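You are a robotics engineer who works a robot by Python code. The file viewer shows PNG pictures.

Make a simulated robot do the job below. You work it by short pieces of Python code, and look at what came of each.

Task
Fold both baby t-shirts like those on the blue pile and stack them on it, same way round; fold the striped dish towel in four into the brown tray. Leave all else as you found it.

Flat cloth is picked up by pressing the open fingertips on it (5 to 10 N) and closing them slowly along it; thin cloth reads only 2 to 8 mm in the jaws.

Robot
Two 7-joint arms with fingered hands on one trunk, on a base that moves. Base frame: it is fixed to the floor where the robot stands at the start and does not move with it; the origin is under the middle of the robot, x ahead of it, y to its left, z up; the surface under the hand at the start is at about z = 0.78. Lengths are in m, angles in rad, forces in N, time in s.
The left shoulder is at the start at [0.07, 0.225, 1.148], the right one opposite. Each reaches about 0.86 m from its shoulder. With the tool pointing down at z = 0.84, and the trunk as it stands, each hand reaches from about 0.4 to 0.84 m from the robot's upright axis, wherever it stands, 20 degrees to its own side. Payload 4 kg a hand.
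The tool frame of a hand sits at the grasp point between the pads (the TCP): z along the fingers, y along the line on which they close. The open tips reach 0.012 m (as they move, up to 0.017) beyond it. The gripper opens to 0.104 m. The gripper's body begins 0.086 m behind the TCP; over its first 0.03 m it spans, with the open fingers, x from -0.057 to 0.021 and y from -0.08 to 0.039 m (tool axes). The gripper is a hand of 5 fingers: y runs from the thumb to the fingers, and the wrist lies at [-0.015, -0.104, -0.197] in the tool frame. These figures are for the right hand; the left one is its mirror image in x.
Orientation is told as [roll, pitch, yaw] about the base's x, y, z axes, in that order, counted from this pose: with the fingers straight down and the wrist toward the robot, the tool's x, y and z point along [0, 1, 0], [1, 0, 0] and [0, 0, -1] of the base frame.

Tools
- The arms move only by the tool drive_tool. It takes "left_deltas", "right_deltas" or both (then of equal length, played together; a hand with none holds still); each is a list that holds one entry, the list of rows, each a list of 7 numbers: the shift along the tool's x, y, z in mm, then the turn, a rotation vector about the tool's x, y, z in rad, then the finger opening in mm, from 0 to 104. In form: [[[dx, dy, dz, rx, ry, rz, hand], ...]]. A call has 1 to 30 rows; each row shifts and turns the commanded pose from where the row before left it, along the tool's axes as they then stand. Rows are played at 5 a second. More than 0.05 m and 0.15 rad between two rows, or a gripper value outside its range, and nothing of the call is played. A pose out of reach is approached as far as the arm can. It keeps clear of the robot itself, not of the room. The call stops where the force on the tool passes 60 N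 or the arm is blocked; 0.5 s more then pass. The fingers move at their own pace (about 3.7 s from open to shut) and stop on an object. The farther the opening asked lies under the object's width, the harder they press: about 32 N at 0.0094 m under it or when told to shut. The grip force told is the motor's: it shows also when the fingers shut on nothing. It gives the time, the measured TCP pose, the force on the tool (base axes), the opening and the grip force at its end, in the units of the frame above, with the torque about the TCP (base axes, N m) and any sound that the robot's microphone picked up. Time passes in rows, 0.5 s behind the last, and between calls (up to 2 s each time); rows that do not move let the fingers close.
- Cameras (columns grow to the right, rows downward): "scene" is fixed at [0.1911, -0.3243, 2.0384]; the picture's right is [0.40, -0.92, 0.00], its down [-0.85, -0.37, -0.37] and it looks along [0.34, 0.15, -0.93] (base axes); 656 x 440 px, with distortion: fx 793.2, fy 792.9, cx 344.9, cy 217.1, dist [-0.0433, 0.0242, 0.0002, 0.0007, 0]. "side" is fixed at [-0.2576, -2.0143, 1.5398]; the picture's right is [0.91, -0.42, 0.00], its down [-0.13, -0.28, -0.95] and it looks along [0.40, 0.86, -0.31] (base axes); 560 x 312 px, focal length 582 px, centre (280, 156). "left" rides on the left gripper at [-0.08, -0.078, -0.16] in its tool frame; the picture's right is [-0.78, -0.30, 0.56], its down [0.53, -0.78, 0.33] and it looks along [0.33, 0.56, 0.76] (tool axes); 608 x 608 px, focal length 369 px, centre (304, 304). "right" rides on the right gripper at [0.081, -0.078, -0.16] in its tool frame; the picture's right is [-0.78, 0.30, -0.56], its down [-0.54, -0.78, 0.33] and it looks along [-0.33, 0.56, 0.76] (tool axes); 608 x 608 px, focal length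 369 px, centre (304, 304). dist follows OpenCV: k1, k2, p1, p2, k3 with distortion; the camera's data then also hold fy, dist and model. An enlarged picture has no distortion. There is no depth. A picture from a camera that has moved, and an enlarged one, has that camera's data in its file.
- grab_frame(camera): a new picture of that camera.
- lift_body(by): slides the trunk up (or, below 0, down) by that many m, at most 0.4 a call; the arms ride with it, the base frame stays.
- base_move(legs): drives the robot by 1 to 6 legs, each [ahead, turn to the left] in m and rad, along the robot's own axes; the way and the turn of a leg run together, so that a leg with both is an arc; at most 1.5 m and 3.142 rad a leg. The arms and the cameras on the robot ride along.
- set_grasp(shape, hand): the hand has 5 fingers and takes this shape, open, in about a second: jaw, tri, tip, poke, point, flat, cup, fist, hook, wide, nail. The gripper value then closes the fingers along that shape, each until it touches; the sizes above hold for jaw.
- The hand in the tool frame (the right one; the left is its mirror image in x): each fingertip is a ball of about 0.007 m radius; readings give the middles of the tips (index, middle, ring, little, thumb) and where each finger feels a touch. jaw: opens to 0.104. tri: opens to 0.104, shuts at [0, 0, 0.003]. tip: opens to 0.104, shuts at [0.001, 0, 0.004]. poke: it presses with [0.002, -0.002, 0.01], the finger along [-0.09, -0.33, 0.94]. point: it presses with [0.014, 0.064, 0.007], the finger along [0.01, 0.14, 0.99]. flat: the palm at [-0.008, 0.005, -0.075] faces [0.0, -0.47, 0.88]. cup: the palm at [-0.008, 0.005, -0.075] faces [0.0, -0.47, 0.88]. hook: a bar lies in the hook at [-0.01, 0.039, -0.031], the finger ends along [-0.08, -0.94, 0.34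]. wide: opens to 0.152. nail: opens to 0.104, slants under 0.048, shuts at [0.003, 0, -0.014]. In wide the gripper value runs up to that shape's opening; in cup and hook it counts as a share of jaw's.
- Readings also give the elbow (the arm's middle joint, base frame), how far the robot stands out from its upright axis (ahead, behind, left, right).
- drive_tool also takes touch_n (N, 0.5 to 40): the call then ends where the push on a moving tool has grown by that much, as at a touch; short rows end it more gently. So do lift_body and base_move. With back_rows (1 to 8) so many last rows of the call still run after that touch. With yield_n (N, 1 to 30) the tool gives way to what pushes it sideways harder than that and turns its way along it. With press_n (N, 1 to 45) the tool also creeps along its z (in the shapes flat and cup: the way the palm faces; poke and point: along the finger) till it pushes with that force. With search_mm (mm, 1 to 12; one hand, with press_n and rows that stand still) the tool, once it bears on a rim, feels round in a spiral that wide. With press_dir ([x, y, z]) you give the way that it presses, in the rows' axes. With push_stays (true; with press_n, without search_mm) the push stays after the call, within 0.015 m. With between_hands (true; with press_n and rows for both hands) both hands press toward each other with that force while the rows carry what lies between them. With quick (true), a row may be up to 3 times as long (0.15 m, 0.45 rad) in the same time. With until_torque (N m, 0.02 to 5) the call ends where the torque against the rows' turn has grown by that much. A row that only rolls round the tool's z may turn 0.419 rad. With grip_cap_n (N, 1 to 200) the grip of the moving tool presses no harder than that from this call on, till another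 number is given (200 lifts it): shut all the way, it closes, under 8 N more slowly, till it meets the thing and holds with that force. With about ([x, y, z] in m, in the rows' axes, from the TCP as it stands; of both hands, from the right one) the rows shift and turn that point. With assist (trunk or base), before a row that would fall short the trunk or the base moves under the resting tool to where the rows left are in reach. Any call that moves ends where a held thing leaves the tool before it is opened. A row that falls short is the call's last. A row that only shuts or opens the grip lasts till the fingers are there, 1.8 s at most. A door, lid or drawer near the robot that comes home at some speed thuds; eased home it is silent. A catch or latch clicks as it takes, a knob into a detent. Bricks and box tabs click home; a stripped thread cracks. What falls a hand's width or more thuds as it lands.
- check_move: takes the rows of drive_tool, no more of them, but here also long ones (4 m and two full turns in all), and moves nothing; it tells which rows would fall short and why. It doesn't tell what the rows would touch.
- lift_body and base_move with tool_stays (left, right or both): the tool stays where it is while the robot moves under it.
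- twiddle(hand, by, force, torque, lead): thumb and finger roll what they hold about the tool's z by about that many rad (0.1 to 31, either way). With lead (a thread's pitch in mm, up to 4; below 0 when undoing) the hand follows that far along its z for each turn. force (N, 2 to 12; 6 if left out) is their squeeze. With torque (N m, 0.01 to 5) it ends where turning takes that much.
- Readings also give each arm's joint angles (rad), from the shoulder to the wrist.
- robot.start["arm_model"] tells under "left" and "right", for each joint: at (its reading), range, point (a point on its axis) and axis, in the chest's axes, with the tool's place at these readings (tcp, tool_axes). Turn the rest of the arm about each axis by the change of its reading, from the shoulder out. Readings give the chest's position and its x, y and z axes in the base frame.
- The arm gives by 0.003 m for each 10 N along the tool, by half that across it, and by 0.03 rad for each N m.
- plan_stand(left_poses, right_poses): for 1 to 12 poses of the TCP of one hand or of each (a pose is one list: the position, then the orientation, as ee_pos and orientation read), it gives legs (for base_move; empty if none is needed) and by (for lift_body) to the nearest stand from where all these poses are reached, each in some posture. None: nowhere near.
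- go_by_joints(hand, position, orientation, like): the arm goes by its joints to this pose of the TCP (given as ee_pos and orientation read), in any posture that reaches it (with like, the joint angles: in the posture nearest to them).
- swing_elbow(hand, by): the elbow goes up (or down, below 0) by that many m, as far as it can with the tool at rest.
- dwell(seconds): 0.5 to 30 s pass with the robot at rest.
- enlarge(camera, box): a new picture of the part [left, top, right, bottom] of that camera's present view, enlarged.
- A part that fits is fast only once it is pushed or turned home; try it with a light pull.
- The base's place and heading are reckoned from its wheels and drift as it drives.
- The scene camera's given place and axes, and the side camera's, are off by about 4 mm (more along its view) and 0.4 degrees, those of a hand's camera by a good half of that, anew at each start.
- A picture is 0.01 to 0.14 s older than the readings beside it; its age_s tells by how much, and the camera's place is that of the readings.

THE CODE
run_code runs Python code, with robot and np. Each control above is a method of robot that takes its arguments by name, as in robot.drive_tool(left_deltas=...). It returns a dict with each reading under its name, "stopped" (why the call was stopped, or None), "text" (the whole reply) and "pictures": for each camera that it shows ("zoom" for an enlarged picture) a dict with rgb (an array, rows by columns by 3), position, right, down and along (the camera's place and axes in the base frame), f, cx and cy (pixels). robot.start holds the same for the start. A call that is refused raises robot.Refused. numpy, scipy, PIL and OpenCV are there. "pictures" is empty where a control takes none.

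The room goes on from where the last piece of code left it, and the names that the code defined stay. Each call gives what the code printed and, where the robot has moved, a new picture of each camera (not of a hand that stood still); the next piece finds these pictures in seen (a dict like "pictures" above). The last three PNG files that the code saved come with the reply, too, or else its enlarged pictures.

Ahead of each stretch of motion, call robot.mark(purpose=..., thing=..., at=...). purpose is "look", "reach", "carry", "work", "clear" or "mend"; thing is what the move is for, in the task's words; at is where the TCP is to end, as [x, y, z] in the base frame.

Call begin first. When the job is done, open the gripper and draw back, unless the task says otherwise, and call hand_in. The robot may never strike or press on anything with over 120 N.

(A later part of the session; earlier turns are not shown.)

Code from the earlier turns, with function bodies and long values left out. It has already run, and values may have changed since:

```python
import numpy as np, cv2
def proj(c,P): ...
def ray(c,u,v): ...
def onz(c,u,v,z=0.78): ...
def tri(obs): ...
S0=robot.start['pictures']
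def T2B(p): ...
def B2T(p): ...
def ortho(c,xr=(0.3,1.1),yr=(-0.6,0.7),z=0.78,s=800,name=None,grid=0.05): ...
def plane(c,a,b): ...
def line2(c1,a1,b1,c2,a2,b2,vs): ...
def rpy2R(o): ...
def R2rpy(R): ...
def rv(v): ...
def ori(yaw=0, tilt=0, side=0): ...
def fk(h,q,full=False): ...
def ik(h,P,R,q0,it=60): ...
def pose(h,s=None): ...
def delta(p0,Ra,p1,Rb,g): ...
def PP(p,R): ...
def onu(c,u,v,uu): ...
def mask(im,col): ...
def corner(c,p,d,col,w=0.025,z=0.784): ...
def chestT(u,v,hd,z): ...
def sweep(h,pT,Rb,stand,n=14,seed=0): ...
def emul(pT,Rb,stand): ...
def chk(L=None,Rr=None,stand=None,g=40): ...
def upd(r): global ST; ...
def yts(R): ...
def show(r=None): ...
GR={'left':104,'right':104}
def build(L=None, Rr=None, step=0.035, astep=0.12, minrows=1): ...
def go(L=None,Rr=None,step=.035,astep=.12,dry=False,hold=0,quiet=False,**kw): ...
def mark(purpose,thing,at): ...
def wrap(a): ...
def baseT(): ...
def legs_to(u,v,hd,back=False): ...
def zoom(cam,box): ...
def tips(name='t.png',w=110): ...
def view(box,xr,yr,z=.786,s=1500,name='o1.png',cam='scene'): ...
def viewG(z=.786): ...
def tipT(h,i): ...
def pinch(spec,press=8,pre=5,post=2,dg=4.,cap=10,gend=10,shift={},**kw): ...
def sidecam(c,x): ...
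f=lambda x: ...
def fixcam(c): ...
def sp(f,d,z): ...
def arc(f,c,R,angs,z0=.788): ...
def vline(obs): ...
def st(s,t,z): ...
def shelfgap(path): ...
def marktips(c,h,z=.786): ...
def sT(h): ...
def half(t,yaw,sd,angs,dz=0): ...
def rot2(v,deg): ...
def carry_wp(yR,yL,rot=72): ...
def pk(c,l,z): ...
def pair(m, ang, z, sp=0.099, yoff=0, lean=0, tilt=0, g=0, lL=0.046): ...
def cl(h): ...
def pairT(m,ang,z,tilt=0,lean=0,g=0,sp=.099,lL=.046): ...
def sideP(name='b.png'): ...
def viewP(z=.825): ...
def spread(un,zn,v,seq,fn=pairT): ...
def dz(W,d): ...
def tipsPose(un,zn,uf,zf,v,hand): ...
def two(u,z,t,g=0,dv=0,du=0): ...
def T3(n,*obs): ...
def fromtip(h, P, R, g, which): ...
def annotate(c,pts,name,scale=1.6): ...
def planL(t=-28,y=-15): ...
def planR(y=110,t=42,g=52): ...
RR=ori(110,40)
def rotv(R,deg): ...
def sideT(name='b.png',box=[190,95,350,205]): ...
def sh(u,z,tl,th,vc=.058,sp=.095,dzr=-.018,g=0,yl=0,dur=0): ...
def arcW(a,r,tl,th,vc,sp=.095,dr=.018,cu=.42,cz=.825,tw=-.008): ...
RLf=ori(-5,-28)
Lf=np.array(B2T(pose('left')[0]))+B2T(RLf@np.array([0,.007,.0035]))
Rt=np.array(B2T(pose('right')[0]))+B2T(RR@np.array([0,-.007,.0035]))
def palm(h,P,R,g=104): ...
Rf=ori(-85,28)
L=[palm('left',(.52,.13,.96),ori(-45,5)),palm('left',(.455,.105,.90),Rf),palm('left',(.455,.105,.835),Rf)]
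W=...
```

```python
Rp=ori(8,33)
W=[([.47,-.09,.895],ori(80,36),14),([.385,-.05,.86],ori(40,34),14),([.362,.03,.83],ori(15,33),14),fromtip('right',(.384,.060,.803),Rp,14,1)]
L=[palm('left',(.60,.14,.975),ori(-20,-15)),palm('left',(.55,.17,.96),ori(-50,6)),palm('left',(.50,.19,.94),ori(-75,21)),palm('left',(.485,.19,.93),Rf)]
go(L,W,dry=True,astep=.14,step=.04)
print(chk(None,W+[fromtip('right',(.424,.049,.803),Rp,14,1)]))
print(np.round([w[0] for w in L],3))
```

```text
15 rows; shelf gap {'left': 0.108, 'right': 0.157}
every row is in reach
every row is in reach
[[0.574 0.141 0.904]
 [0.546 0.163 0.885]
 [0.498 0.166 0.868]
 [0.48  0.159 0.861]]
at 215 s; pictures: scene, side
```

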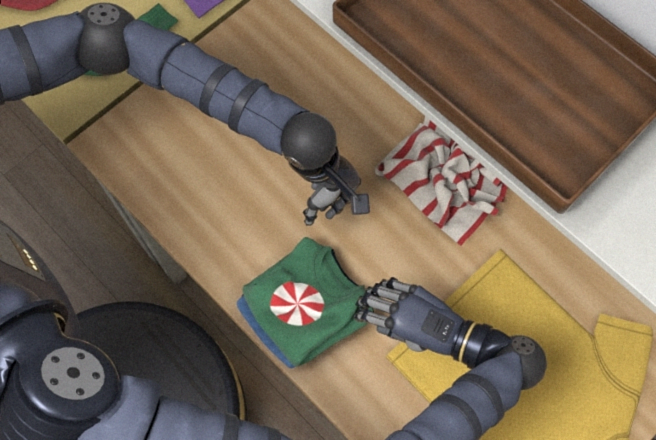

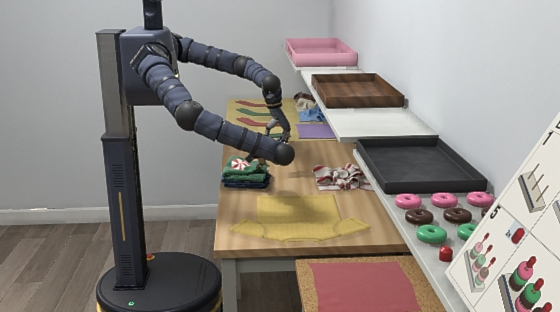

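```python
mark('mend','blue pile: push it back to where it stood',W[-1][0])
r=upd(robot.set_grasp(shape='flat',hand='left'));GR['left']=104
print(r['left_fingertips'])
go(L,W,astep=.14,step=.04)
print([tipT('left',i).round(3) for i in range(5)]);print([tipT('right',i).round(3) for i in range(5)])
s2=sideT('b.png',[195,140,305,200]);c=viewP(.81)
```

```text
[[-0.0116, 0.0918, -0.0187], [0.0103, 0.1043, -0.0164], [0.0329, 0.0943, -0.0198], [0.0546, 0.0698, -0.0311], [-0.0457, 0.054, -0.0452]]
t 220.8 stopped: None
  left [0.4805 0.1583 0.8617] [-85.1  27.9   0.3] F [ 0.1  1.2 -0.2] grip 0.0 0.0 elb [0.46 0.63 1.1 ] q [ 1.16  0.48 -1.9   1.88  0.29 -0.12  0.78]
  right [0.3707 0.0582 0.7979] [ 8.1 33.1  0. ] F [ 0.6 -3.3  1.5] grip 0.0139 0.1 elb [-0.1   0.01  1.05] q [-1.04  0.13  0.05  2.21  2.12 -0.13 -2.05]
  base [0.108 0.277] -0.02 chest z 1.2274
[array([0.475, 0.085, 0.922]), array([0.499, 0.075, 0.93 ]), array([0.52 , 0.087, 0.929]), array([0.539, 0.113, 0.931]), array([0.441, 0.127, 0.93 ])]
[array([0.385, 0.066, 0.803]), array([0.386, 0.049, 0.803]), array([0.387, 0.032, 0.805]), array([0.384, 0.016, 0.817]), array([0.36 , 0.057, 0.787])]
at 221 s; pictures: scene, right, left, side, b.png, o1.png
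```

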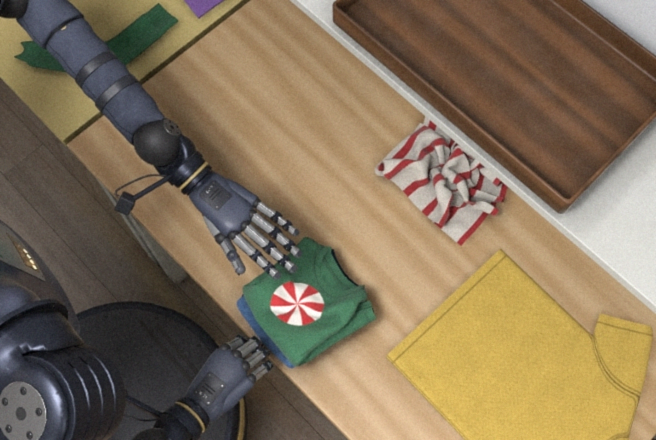

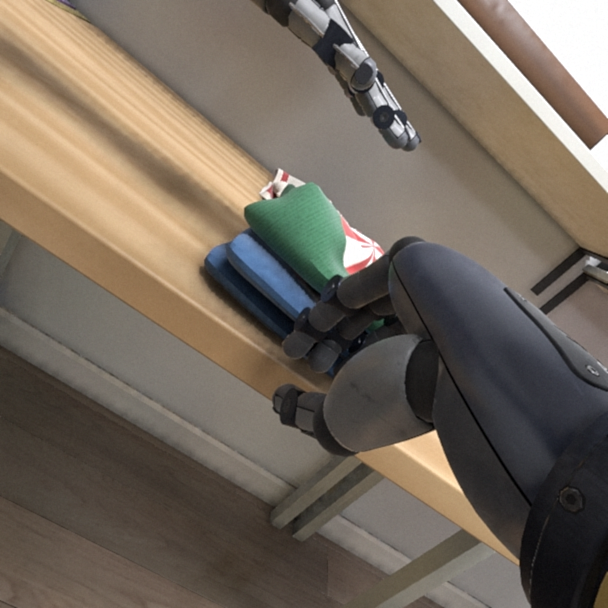

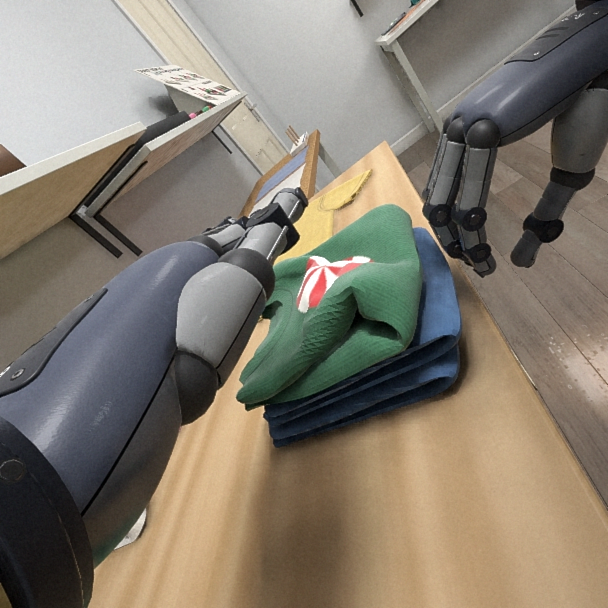

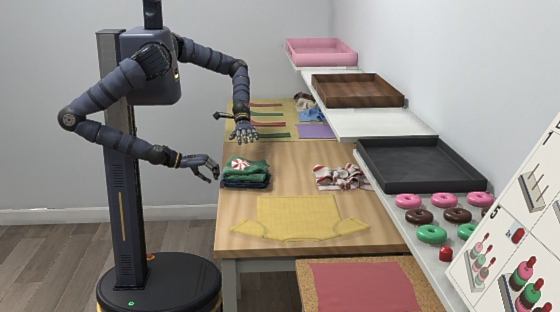

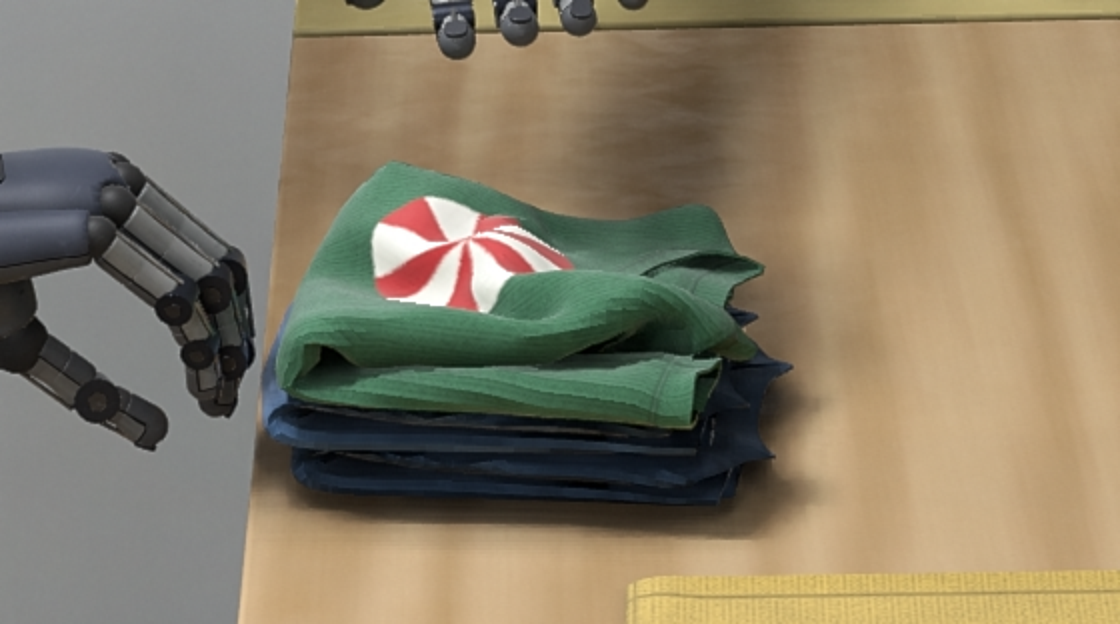

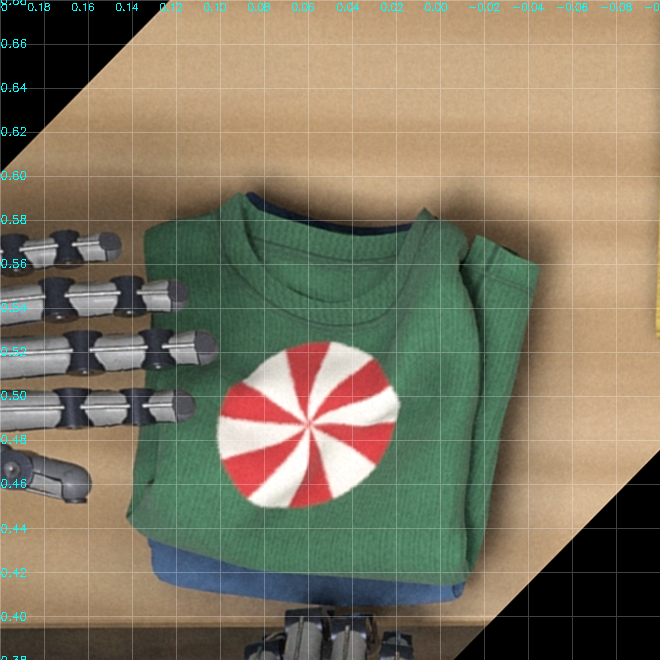

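```python
W=[fromtip('right',P,Rp,g,1) for P,g in(((.387,.060,.8035),8),((.390,.060,.804),0),((.394,.060,.804),0),((.400,.058,.804),0),((.406,.056,.804),0),((.412,.0535,.804),0),((.418,.051,.804),0),((.423,.049,.804),0))]
mark('mend','blue pile: push it back to where it stood',W[-1][0])
go(None,W,touch_n=12)
print([tipT('right',i).round(3) for i in range(5)])
s2=sideT('b.png',[195,140,305,200]);c=viewP(.81)
c0=fixcam(S0['scene']) if 'fixcam' in globals() else S0['scene']
ortho(c0,(.38,.68),(-.1,.2),z=.81,s=2200,name='a.png',grid=.02);
```

```text
t 223.3 stopped: None
  left [0.4806 0.1586 0.8616] [-85.1  27.9   0.3] F [ 0.   1.3 -0.3] grip 0.0 0.0 elb [0.46 0.63 1.1 ] q [ 1.16  0.48 -1.9   1.88  0.29 -0.12  0.78]
  right [0.4159 0.0479 0.8037] [ 8.1 33.1  0. ] F [-1.2 -2.1 -0.5] grip 0.0 2.6 elb [-0.06 -0.06  1.02] q [-0.91  0.38 -0.06  2.22  2.17  0.12 -1.94]
  base [0.108 0.277] -0.022 chest z 1.2274
[array([0.423, 0.055, 0.802]), array([0.423, 0.038, 0.803]), array([0.424, 0.021, 0.805]), array([0.421, 0.006, 0.817]), array([0.413, 0.046, 0.798])]
at 223 s; pictures: scene, right, side, b.png, o1.png, a.png
```

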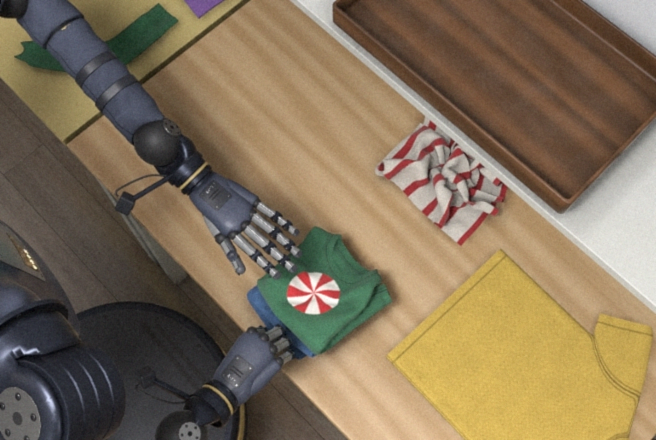

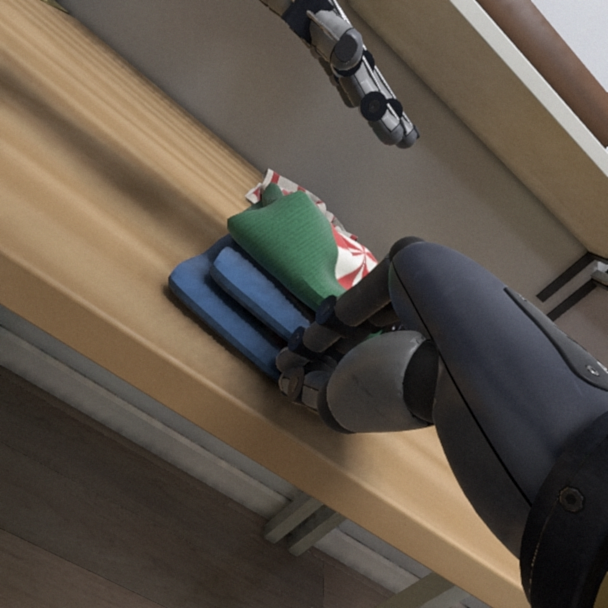

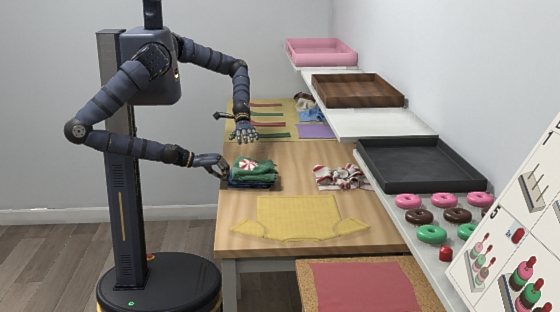

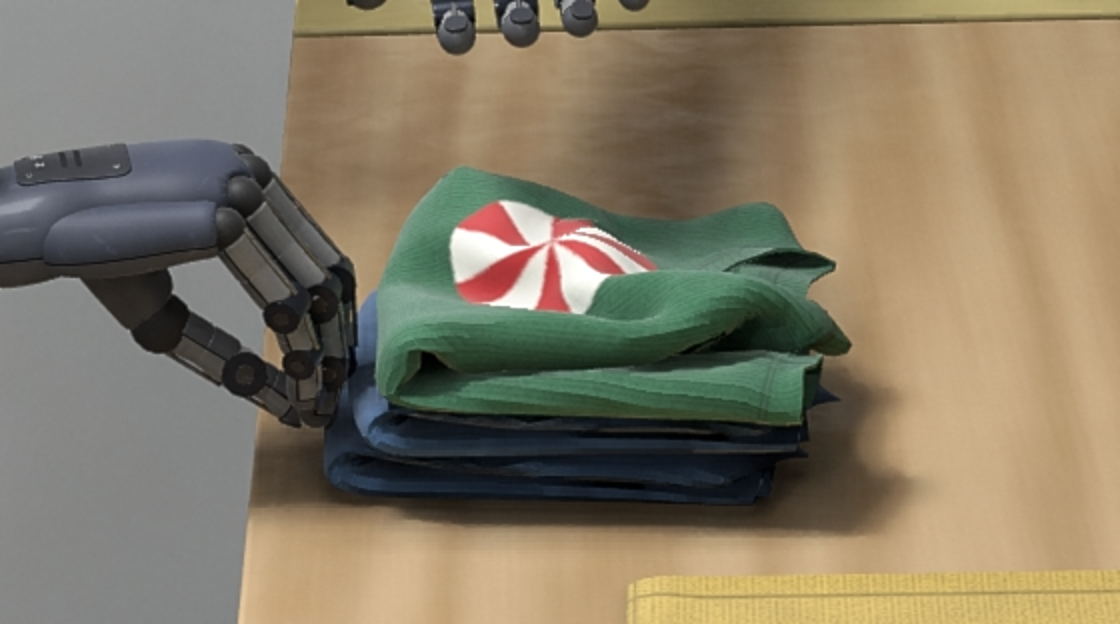

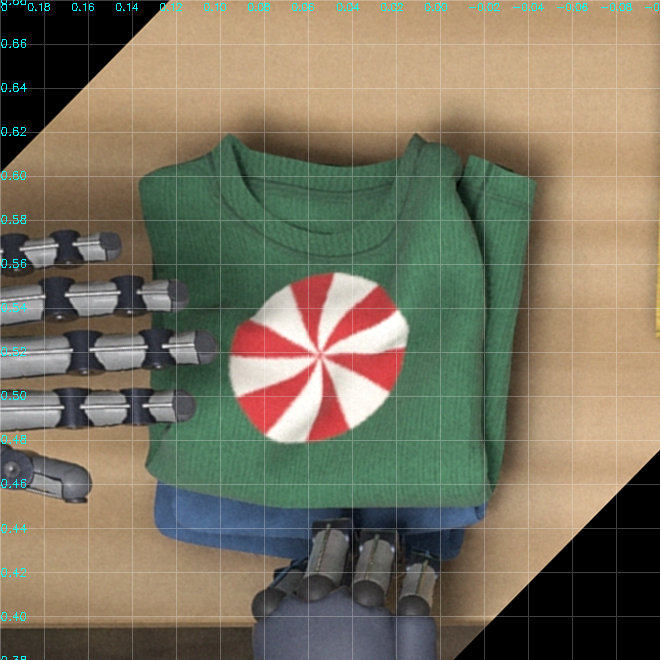

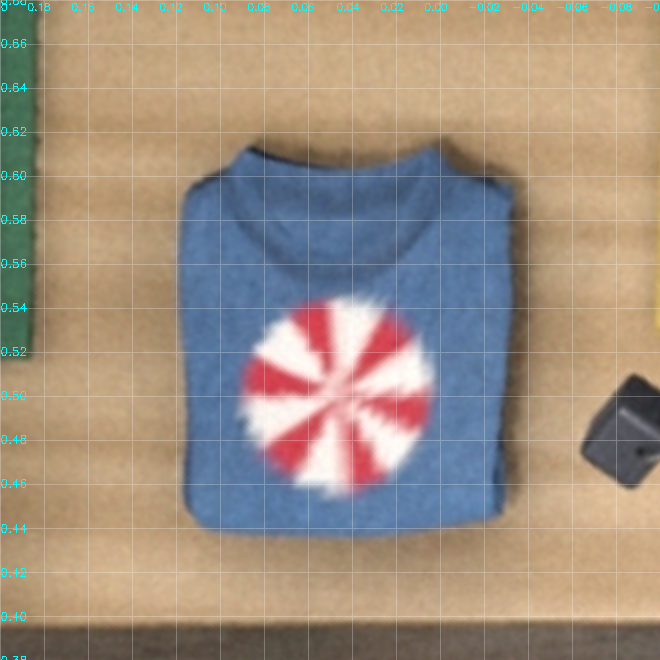

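```python
Rf=ori(-88,32)
W=[([.39,.045,.81],Rp,30),([.385,.0,.86],ori(15,28),40),([.40,-.06,.90],ori(25,20),40)]
L=[palm('left',(.482,.17,.925),ori(-86,29)),palm('left',(.478,.115,.90),Rf),palm('left',(.477,.10,.868),Rf)]
go(L,W,dry=True)
mark('work','green t-shirt: pat it flat',L[-1][0])
go(L,W,step=.03,quiet=True)
r=go([palm('left',(.477,.10,.828),Rf)],step=.008,touch_n=9)
print([tipT('left',i).round(3) for i in range(5)]);print(r['text'][:1500])
s2=sideT('b.png',[195,140,305,200]);c=viewP(.82)
```

```text
6 rows; shelf gap {'left': 0.249, 'right': 0.33}
every row is in reach
t 229.8 stopped: stopped in row 5 (left hand): the force on the tool changed by as much as was asked; the commanded pose now lies on the row's line, as far along as the tool got
  left [0.47   0.0632 0.7689] [-88.   32.2   0.1] F [-1.   1.   2.9] grip 0.096 0.0 elb [0.44 0.53 1.02] q [ 0.89  0.17 -1.83  1.4   0.21  0.07  0.69]
  right [ 0.3991 -0.0598  0.9   ] [24.7 19.7 -0.1] F [ 0.7 -0.2 -0.3] grip 0.0399 0.2 elb [ 0.24 -0.25  1.34] q [-0.48  2.04 -0.89  2.39  1.75  0.85 -0.51]
  base [0.108 0.277] -0.02 chest z 1.2273
[array([ 0.46 , -0.005,  0.846]), array([ 0.484, -0.016,  0.843]), array([ 0.506, -0.005,  0.841]), array([0.526, 0.021, 0.84 ]), array([0.431, 0.04 , 0.839])]
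clock: 229.8
left_ee_pos: [0.4597, -0.1166, 0.7689]
left_orientation: [0.002, -0.562, -1.918]
left_wrist_force: [-0.6, 1.3, 2.9]
left_torque: [0.02, -0.1, 0.23]
left_grip_width: 0.096
left_finger_force: 0.0
left_shape: flat
left_fingertips: [[-0.012, 0.0986, -0.0289], [0.011, 0.1068, -0.0202], [0.0332, 0.0968, -0.0243], [0.0548, 0.0748, -0.0365], [-0.0399, 0.0558, -0.0476]]
left_joint angles: [0.89, 0.173, -1.831, 1.401, 0.208, 0.07, 0.686]
left_elbow: [0.606, 0.331, 1.017]
right_ee_pos: [0.348, -0.2043, 0.9]
right_orientation: [-0.002, -0.344, 0.049]
right_wrist_force: [0.6, -0.5, -0.3]
right_torque: [0.04, -0.09, 0.11]
right_grip_width: 0.0399
right_finger_force: 0.2
right_shape: jaw
right_fingertips: [[0.006, 0.0271, 0.0038], [-0.011, 0.027, 0.0043], [-0.0276, 0.0281, 0.0009], [-0.0422, 0.0306, -0.0123], [0.0002, -0.0277, 0.0035]]
right_joint angles: [-0.482, 2.037, -0.887, 2.388, 1.752, 0.85, -0.51]
right_elbow: [0.131, -0.324, 1.341]
left joints allow a turn about the tool's z of: [1.745, -1.222]
trunk travel left (down, up): [-0.723, 0.217]
robot x, y, heading: [0.2037, 0.217, -0.402]
stands out: [0.43, 0.27, 0.33, 0.6]
chest position: [0.2062, 0.2164, 1.2273]
chest axes: [[0.9195, -0.3931, 0.0002], [0.3931, 0.9195, -0.0001], [-0.0001, 0.0001, 1.0]]
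stopped in row 5 (left hand): the force on the tool changed by as much as was asked; the commanded pose now lies on the row's line, as far along as the tool got
at 230 s; pictures: scene, right, left, side, b.png, o1.png
```

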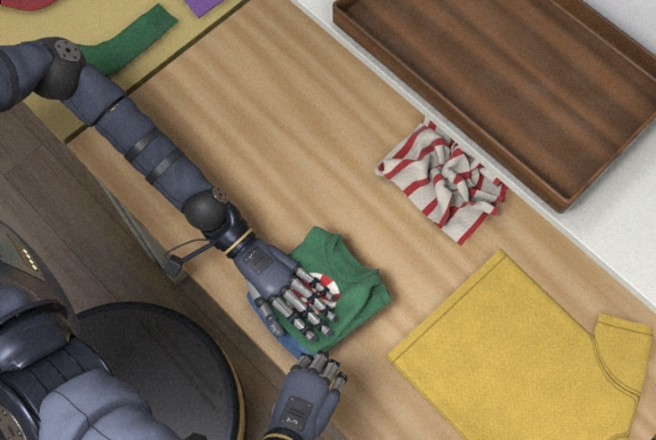

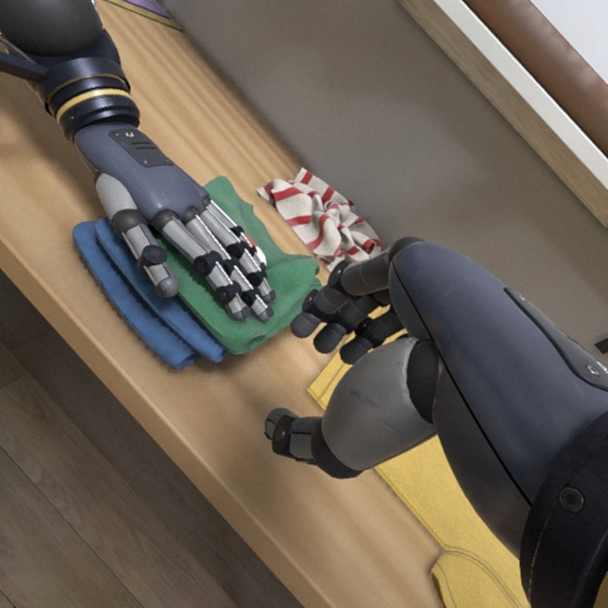

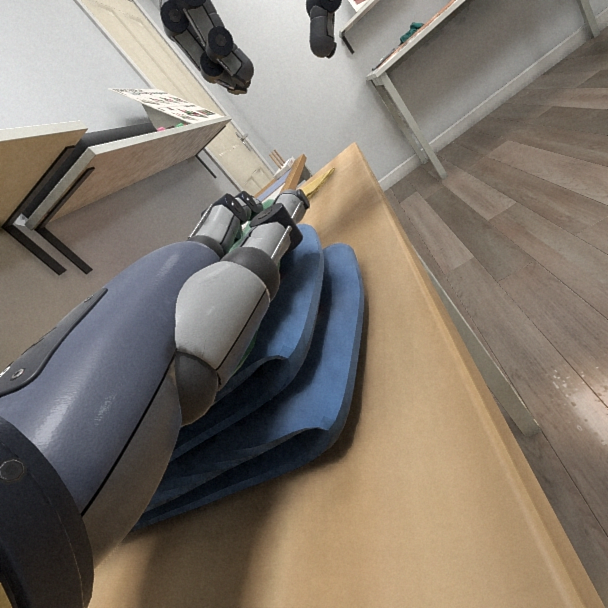

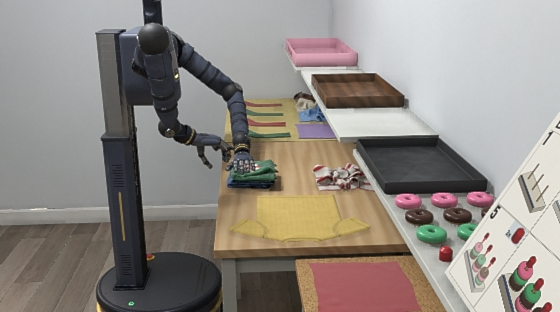

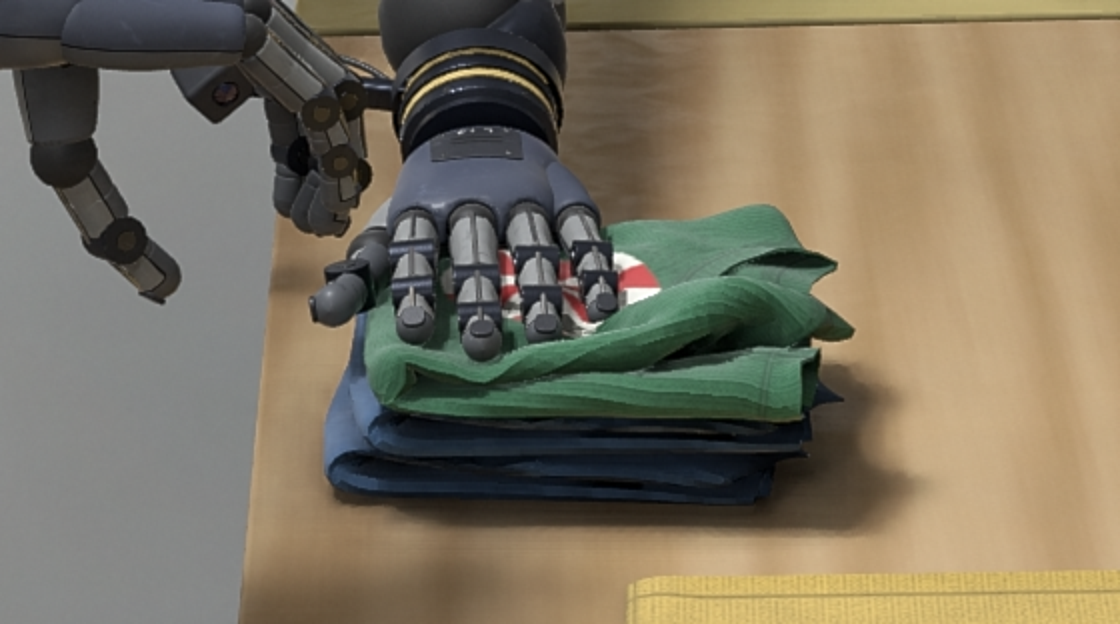

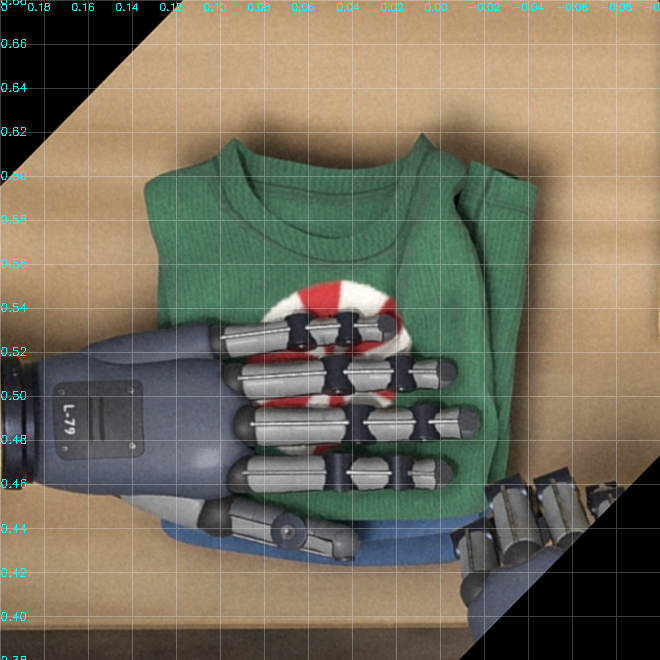

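```python
mark('clear','green t-shirt',palm('left',(.475,.13,.93),Rf)[0])
go([palm('left',(.477,.10,.875),Rf),palm('left',(.47,.16,.94),ori(-80,26))],step=.025)
s2=sideT('b.png',[195,140,305,200]);c=viewP(.83)
import linecache
ks=[k for k in linecache.cache if not k.endswith('.py')]
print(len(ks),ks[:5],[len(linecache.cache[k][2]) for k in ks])
```

```text
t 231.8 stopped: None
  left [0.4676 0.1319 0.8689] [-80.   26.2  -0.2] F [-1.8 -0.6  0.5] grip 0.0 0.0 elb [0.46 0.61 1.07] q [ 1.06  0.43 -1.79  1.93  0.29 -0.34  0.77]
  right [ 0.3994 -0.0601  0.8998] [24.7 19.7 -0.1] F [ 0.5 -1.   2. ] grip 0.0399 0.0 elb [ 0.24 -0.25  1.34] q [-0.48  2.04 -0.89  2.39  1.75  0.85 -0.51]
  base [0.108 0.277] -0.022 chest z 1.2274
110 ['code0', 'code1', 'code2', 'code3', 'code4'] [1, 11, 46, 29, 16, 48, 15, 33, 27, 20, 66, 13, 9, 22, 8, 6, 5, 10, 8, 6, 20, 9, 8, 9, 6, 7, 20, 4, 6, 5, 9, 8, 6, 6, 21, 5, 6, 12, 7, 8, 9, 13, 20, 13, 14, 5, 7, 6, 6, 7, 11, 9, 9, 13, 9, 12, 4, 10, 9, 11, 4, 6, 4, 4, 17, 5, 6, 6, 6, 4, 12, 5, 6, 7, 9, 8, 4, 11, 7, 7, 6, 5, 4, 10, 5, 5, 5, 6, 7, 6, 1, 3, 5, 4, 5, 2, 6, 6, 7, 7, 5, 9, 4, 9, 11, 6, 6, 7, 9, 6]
at 232 s; pictures: scene, left, side, b.png, o1.png
```

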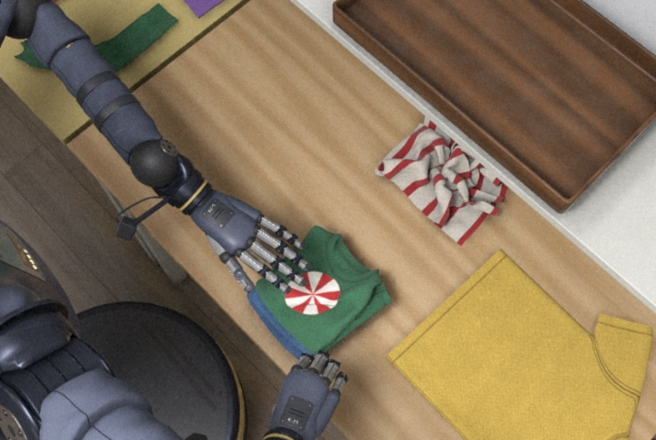

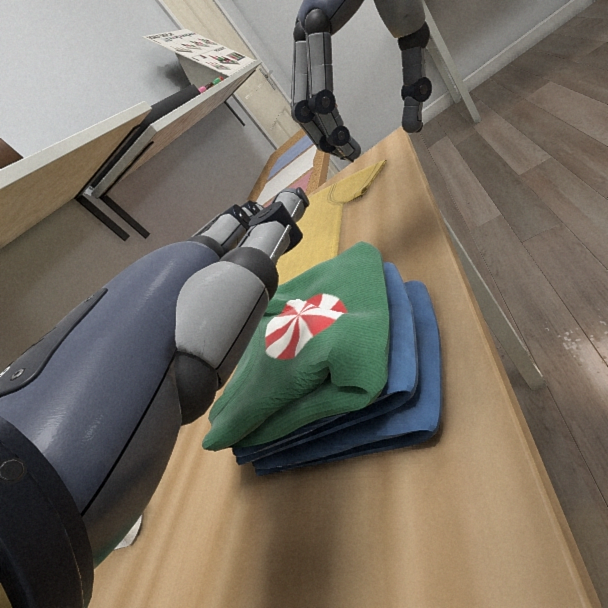

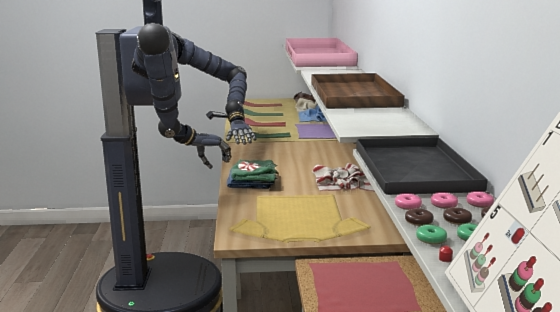

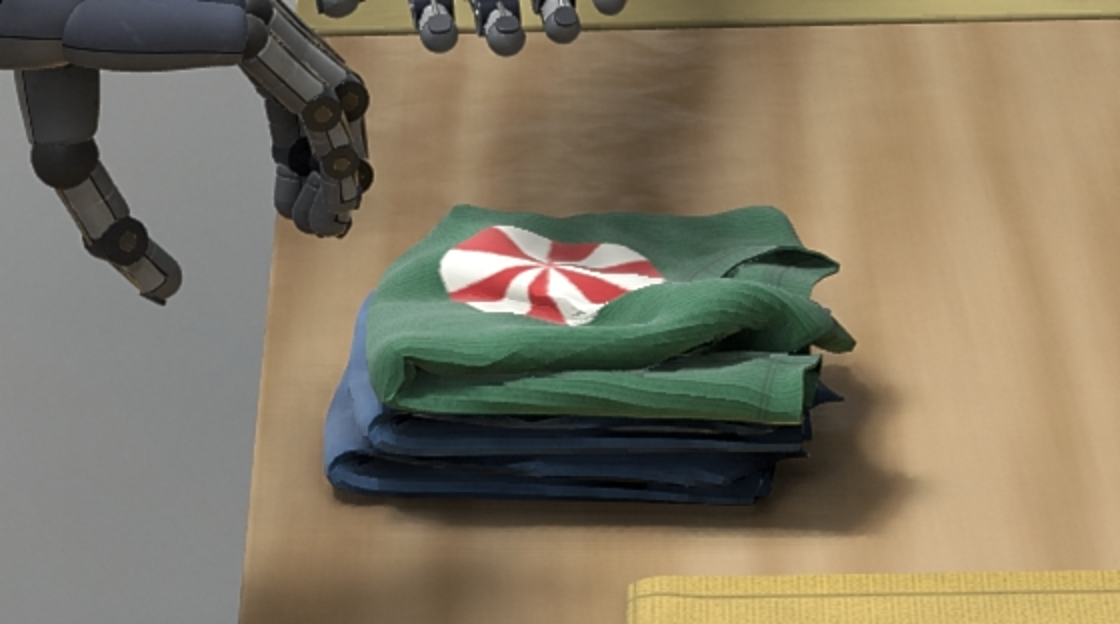

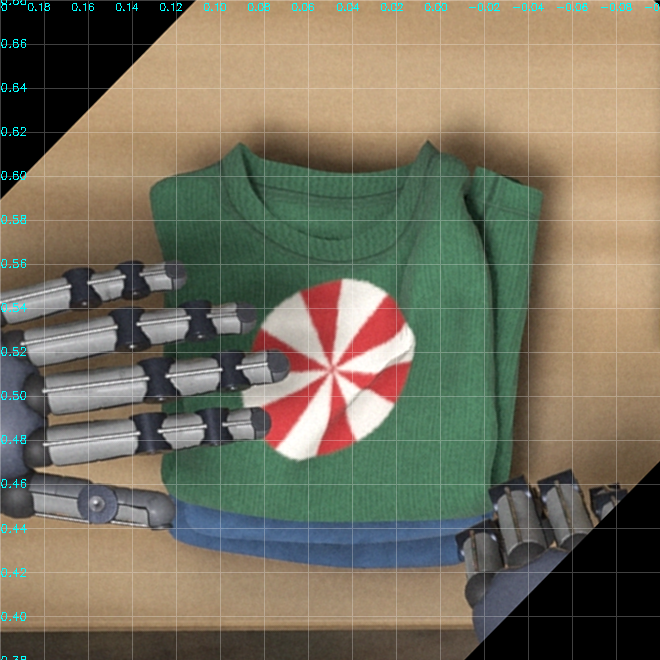

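```python
Rq=ori(88,42)
W=[([.48,-.09,.885],ori(55,30),14),fromtip('right',(.56,-.085,.845),Rq,14,1),fromtip('right',(.565,-.066,.831),Rq,14,1),fromtip('right',(.565,-.035,.831),Rq,14,1)]
L=[palm('left',(.46,.21,.96),ori(-72,22))]*4
go(L,W,dry=True,astep=.14)
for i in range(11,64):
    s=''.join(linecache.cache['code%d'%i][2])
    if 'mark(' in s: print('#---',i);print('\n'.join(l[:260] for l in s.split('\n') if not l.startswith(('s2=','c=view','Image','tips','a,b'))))
```

```text
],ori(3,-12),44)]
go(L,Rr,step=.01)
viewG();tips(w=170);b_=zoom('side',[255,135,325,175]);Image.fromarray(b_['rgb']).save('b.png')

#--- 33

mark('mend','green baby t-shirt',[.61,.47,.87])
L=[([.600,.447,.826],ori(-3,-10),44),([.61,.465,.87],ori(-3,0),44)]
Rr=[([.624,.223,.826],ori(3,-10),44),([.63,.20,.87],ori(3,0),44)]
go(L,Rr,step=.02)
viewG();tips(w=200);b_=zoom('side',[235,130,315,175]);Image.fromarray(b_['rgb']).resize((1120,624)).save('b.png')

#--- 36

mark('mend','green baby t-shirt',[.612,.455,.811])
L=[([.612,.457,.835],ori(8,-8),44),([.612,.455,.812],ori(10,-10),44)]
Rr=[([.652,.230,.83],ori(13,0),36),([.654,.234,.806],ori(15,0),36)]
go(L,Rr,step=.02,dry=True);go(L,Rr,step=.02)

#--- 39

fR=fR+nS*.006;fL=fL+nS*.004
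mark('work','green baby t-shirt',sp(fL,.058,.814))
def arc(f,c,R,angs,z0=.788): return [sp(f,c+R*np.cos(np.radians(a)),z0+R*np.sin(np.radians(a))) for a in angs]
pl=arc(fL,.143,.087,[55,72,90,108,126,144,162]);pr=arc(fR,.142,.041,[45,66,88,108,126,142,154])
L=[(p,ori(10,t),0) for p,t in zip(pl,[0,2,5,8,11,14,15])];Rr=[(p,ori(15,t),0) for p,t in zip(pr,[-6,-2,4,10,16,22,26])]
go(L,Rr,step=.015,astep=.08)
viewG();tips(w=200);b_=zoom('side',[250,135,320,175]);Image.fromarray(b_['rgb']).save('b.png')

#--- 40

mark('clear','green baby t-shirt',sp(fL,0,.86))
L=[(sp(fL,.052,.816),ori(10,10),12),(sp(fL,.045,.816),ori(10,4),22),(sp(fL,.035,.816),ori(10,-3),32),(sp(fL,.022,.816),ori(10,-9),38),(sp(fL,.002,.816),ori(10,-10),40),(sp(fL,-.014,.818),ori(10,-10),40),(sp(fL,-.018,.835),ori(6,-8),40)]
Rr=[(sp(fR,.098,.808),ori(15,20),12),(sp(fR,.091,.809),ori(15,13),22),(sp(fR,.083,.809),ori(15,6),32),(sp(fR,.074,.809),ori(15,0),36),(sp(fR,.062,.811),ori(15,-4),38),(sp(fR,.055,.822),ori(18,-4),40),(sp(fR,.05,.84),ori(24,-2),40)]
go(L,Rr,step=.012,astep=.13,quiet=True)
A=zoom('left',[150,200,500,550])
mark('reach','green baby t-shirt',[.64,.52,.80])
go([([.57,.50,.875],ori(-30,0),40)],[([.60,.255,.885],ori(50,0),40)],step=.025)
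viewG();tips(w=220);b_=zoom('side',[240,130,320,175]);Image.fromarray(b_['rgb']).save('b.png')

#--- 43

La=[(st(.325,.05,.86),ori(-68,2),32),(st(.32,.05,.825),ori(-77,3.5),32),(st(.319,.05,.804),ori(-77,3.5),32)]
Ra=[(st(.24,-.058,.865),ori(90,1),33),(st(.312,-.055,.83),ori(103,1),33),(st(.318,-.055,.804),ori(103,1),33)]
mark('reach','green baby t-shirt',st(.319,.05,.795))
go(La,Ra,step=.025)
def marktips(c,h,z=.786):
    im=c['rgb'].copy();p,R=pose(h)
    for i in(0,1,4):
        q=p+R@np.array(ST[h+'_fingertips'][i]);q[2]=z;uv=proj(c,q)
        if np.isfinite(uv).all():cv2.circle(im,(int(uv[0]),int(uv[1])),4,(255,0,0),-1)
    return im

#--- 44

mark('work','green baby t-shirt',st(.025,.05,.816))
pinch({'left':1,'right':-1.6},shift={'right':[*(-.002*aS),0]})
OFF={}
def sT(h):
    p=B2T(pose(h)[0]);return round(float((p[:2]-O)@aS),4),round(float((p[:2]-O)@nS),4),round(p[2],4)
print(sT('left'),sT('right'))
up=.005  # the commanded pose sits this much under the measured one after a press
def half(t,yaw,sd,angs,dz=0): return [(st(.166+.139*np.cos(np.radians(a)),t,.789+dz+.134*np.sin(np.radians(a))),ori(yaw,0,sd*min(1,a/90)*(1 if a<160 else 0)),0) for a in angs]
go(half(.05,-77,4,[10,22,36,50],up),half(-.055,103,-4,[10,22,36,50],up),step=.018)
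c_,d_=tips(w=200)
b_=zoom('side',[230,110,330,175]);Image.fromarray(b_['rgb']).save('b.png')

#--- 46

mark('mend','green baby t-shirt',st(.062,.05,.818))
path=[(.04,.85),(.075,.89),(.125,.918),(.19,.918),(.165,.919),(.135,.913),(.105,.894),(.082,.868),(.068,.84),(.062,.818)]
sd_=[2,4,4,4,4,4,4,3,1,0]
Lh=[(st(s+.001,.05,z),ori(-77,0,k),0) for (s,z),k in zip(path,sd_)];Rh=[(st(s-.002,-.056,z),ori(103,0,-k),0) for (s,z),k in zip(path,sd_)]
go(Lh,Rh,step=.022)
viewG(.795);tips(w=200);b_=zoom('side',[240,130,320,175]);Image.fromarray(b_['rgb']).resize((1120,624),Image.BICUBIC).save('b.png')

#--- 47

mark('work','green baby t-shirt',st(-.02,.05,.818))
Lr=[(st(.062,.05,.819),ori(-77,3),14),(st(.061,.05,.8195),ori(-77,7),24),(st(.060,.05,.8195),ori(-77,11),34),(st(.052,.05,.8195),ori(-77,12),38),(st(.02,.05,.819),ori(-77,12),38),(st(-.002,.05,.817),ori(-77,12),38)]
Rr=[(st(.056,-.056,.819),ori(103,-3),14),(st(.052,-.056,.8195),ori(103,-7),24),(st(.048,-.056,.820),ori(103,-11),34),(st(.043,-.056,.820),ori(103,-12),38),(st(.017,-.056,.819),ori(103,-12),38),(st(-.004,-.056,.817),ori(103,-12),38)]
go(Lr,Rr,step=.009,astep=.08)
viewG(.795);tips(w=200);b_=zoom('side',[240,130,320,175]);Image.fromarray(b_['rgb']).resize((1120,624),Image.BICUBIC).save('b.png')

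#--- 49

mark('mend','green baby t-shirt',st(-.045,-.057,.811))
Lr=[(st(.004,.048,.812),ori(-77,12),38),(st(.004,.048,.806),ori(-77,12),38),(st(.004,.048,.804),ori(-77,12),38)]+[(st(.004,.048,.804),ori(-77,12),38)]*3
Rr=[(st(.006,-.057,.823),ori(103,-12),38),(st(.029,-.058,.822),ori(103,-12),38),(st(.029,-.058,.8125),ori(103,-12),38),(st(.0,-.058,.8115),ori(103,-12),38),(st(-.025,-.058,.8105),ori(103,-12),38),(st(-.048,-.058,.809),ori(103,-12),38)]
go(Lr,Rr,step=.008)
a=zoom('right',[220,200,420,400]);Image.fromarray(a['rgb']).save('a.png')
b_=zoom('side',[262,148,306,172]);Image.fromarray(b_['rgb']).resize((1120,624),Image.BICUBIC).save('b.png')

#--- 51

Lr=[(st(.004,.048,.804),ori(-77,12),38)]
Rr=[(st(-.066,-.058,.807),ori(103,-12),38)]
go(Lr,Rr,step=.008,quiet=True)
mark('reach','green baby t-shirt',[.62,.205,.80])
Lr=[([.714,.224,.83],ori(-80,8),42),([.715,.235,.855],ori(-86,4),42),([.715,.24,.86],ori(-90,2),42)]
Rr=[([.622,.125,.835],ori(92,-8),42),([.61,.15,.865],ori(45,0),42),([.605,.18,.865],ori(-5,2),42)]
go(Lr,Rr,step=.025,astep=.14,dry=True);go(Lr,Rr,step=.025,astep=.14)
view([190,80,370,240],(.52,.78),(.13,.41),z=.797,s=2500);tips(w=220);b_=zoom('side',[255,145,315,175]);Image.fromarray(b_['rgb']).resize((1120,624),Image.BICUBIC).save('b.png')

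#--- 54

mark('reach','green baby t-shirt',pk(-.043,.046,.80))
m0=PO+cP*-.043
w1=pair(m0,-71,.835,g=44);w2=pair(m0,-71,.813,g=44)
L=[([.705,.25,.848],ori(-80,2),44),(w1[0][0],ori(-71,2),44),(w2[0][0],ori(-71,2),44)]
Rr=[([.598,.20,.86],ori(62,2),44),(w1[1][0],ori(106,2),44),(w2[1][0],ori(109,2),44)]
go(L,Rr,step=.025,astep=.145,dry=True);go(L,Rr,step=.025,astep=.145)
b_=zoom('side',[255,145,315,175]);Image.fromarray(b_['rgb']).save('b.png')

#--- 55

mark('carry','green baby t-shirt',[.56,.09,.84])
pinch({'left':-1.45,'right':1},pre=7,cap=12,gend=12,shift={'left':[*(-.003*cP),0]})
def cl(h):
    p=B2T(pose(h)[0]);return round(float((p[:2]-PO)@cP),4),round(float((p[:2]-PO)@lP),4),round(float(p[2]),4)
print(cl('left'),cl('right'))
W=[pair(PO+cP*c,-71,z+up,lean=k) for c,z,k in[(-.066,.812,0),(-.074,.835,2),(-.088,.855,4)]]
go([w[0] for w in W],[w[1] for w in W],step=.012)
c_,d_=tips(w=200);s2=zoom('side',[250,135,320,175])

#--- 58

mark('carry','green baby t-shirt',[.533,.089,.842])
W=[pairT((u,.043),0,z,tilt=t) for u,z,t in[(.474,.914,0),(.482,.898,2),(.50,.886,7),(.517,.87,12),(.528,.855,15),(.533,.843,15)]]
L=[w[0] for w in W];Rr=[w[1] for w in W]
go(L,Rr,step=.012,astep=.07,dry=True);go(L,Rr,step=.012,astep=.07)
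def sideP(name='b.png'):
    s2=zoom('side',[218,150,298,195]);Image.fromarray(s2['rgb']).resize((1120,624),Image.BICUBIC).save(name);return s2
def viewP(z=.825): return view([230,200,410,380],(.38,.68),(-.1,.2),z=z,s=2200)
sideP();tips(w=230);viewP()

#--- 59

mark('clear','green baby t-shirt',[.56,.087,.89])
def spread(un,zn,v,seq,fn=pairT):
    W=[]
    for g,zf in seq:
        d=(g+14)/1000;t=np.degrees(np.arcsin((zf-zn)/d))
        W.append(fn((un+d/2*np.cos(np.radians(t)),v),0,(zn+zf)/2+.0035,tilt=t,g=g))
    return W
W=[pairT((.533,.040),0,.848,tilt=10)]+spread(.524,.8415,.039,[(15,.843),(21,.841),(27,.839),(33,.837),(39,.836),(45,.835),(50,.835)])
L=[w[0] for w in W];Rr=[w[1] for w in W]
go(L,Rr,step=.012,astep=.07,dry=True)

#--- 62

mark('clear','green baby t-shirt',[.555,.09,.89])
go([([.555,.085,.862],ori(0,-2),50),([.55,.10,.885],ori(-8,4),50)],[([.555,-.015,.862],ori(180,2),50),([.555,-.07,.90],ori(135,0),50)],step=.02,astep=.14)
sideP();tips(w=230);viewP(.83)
at 232 s; pictures: scene, side
```

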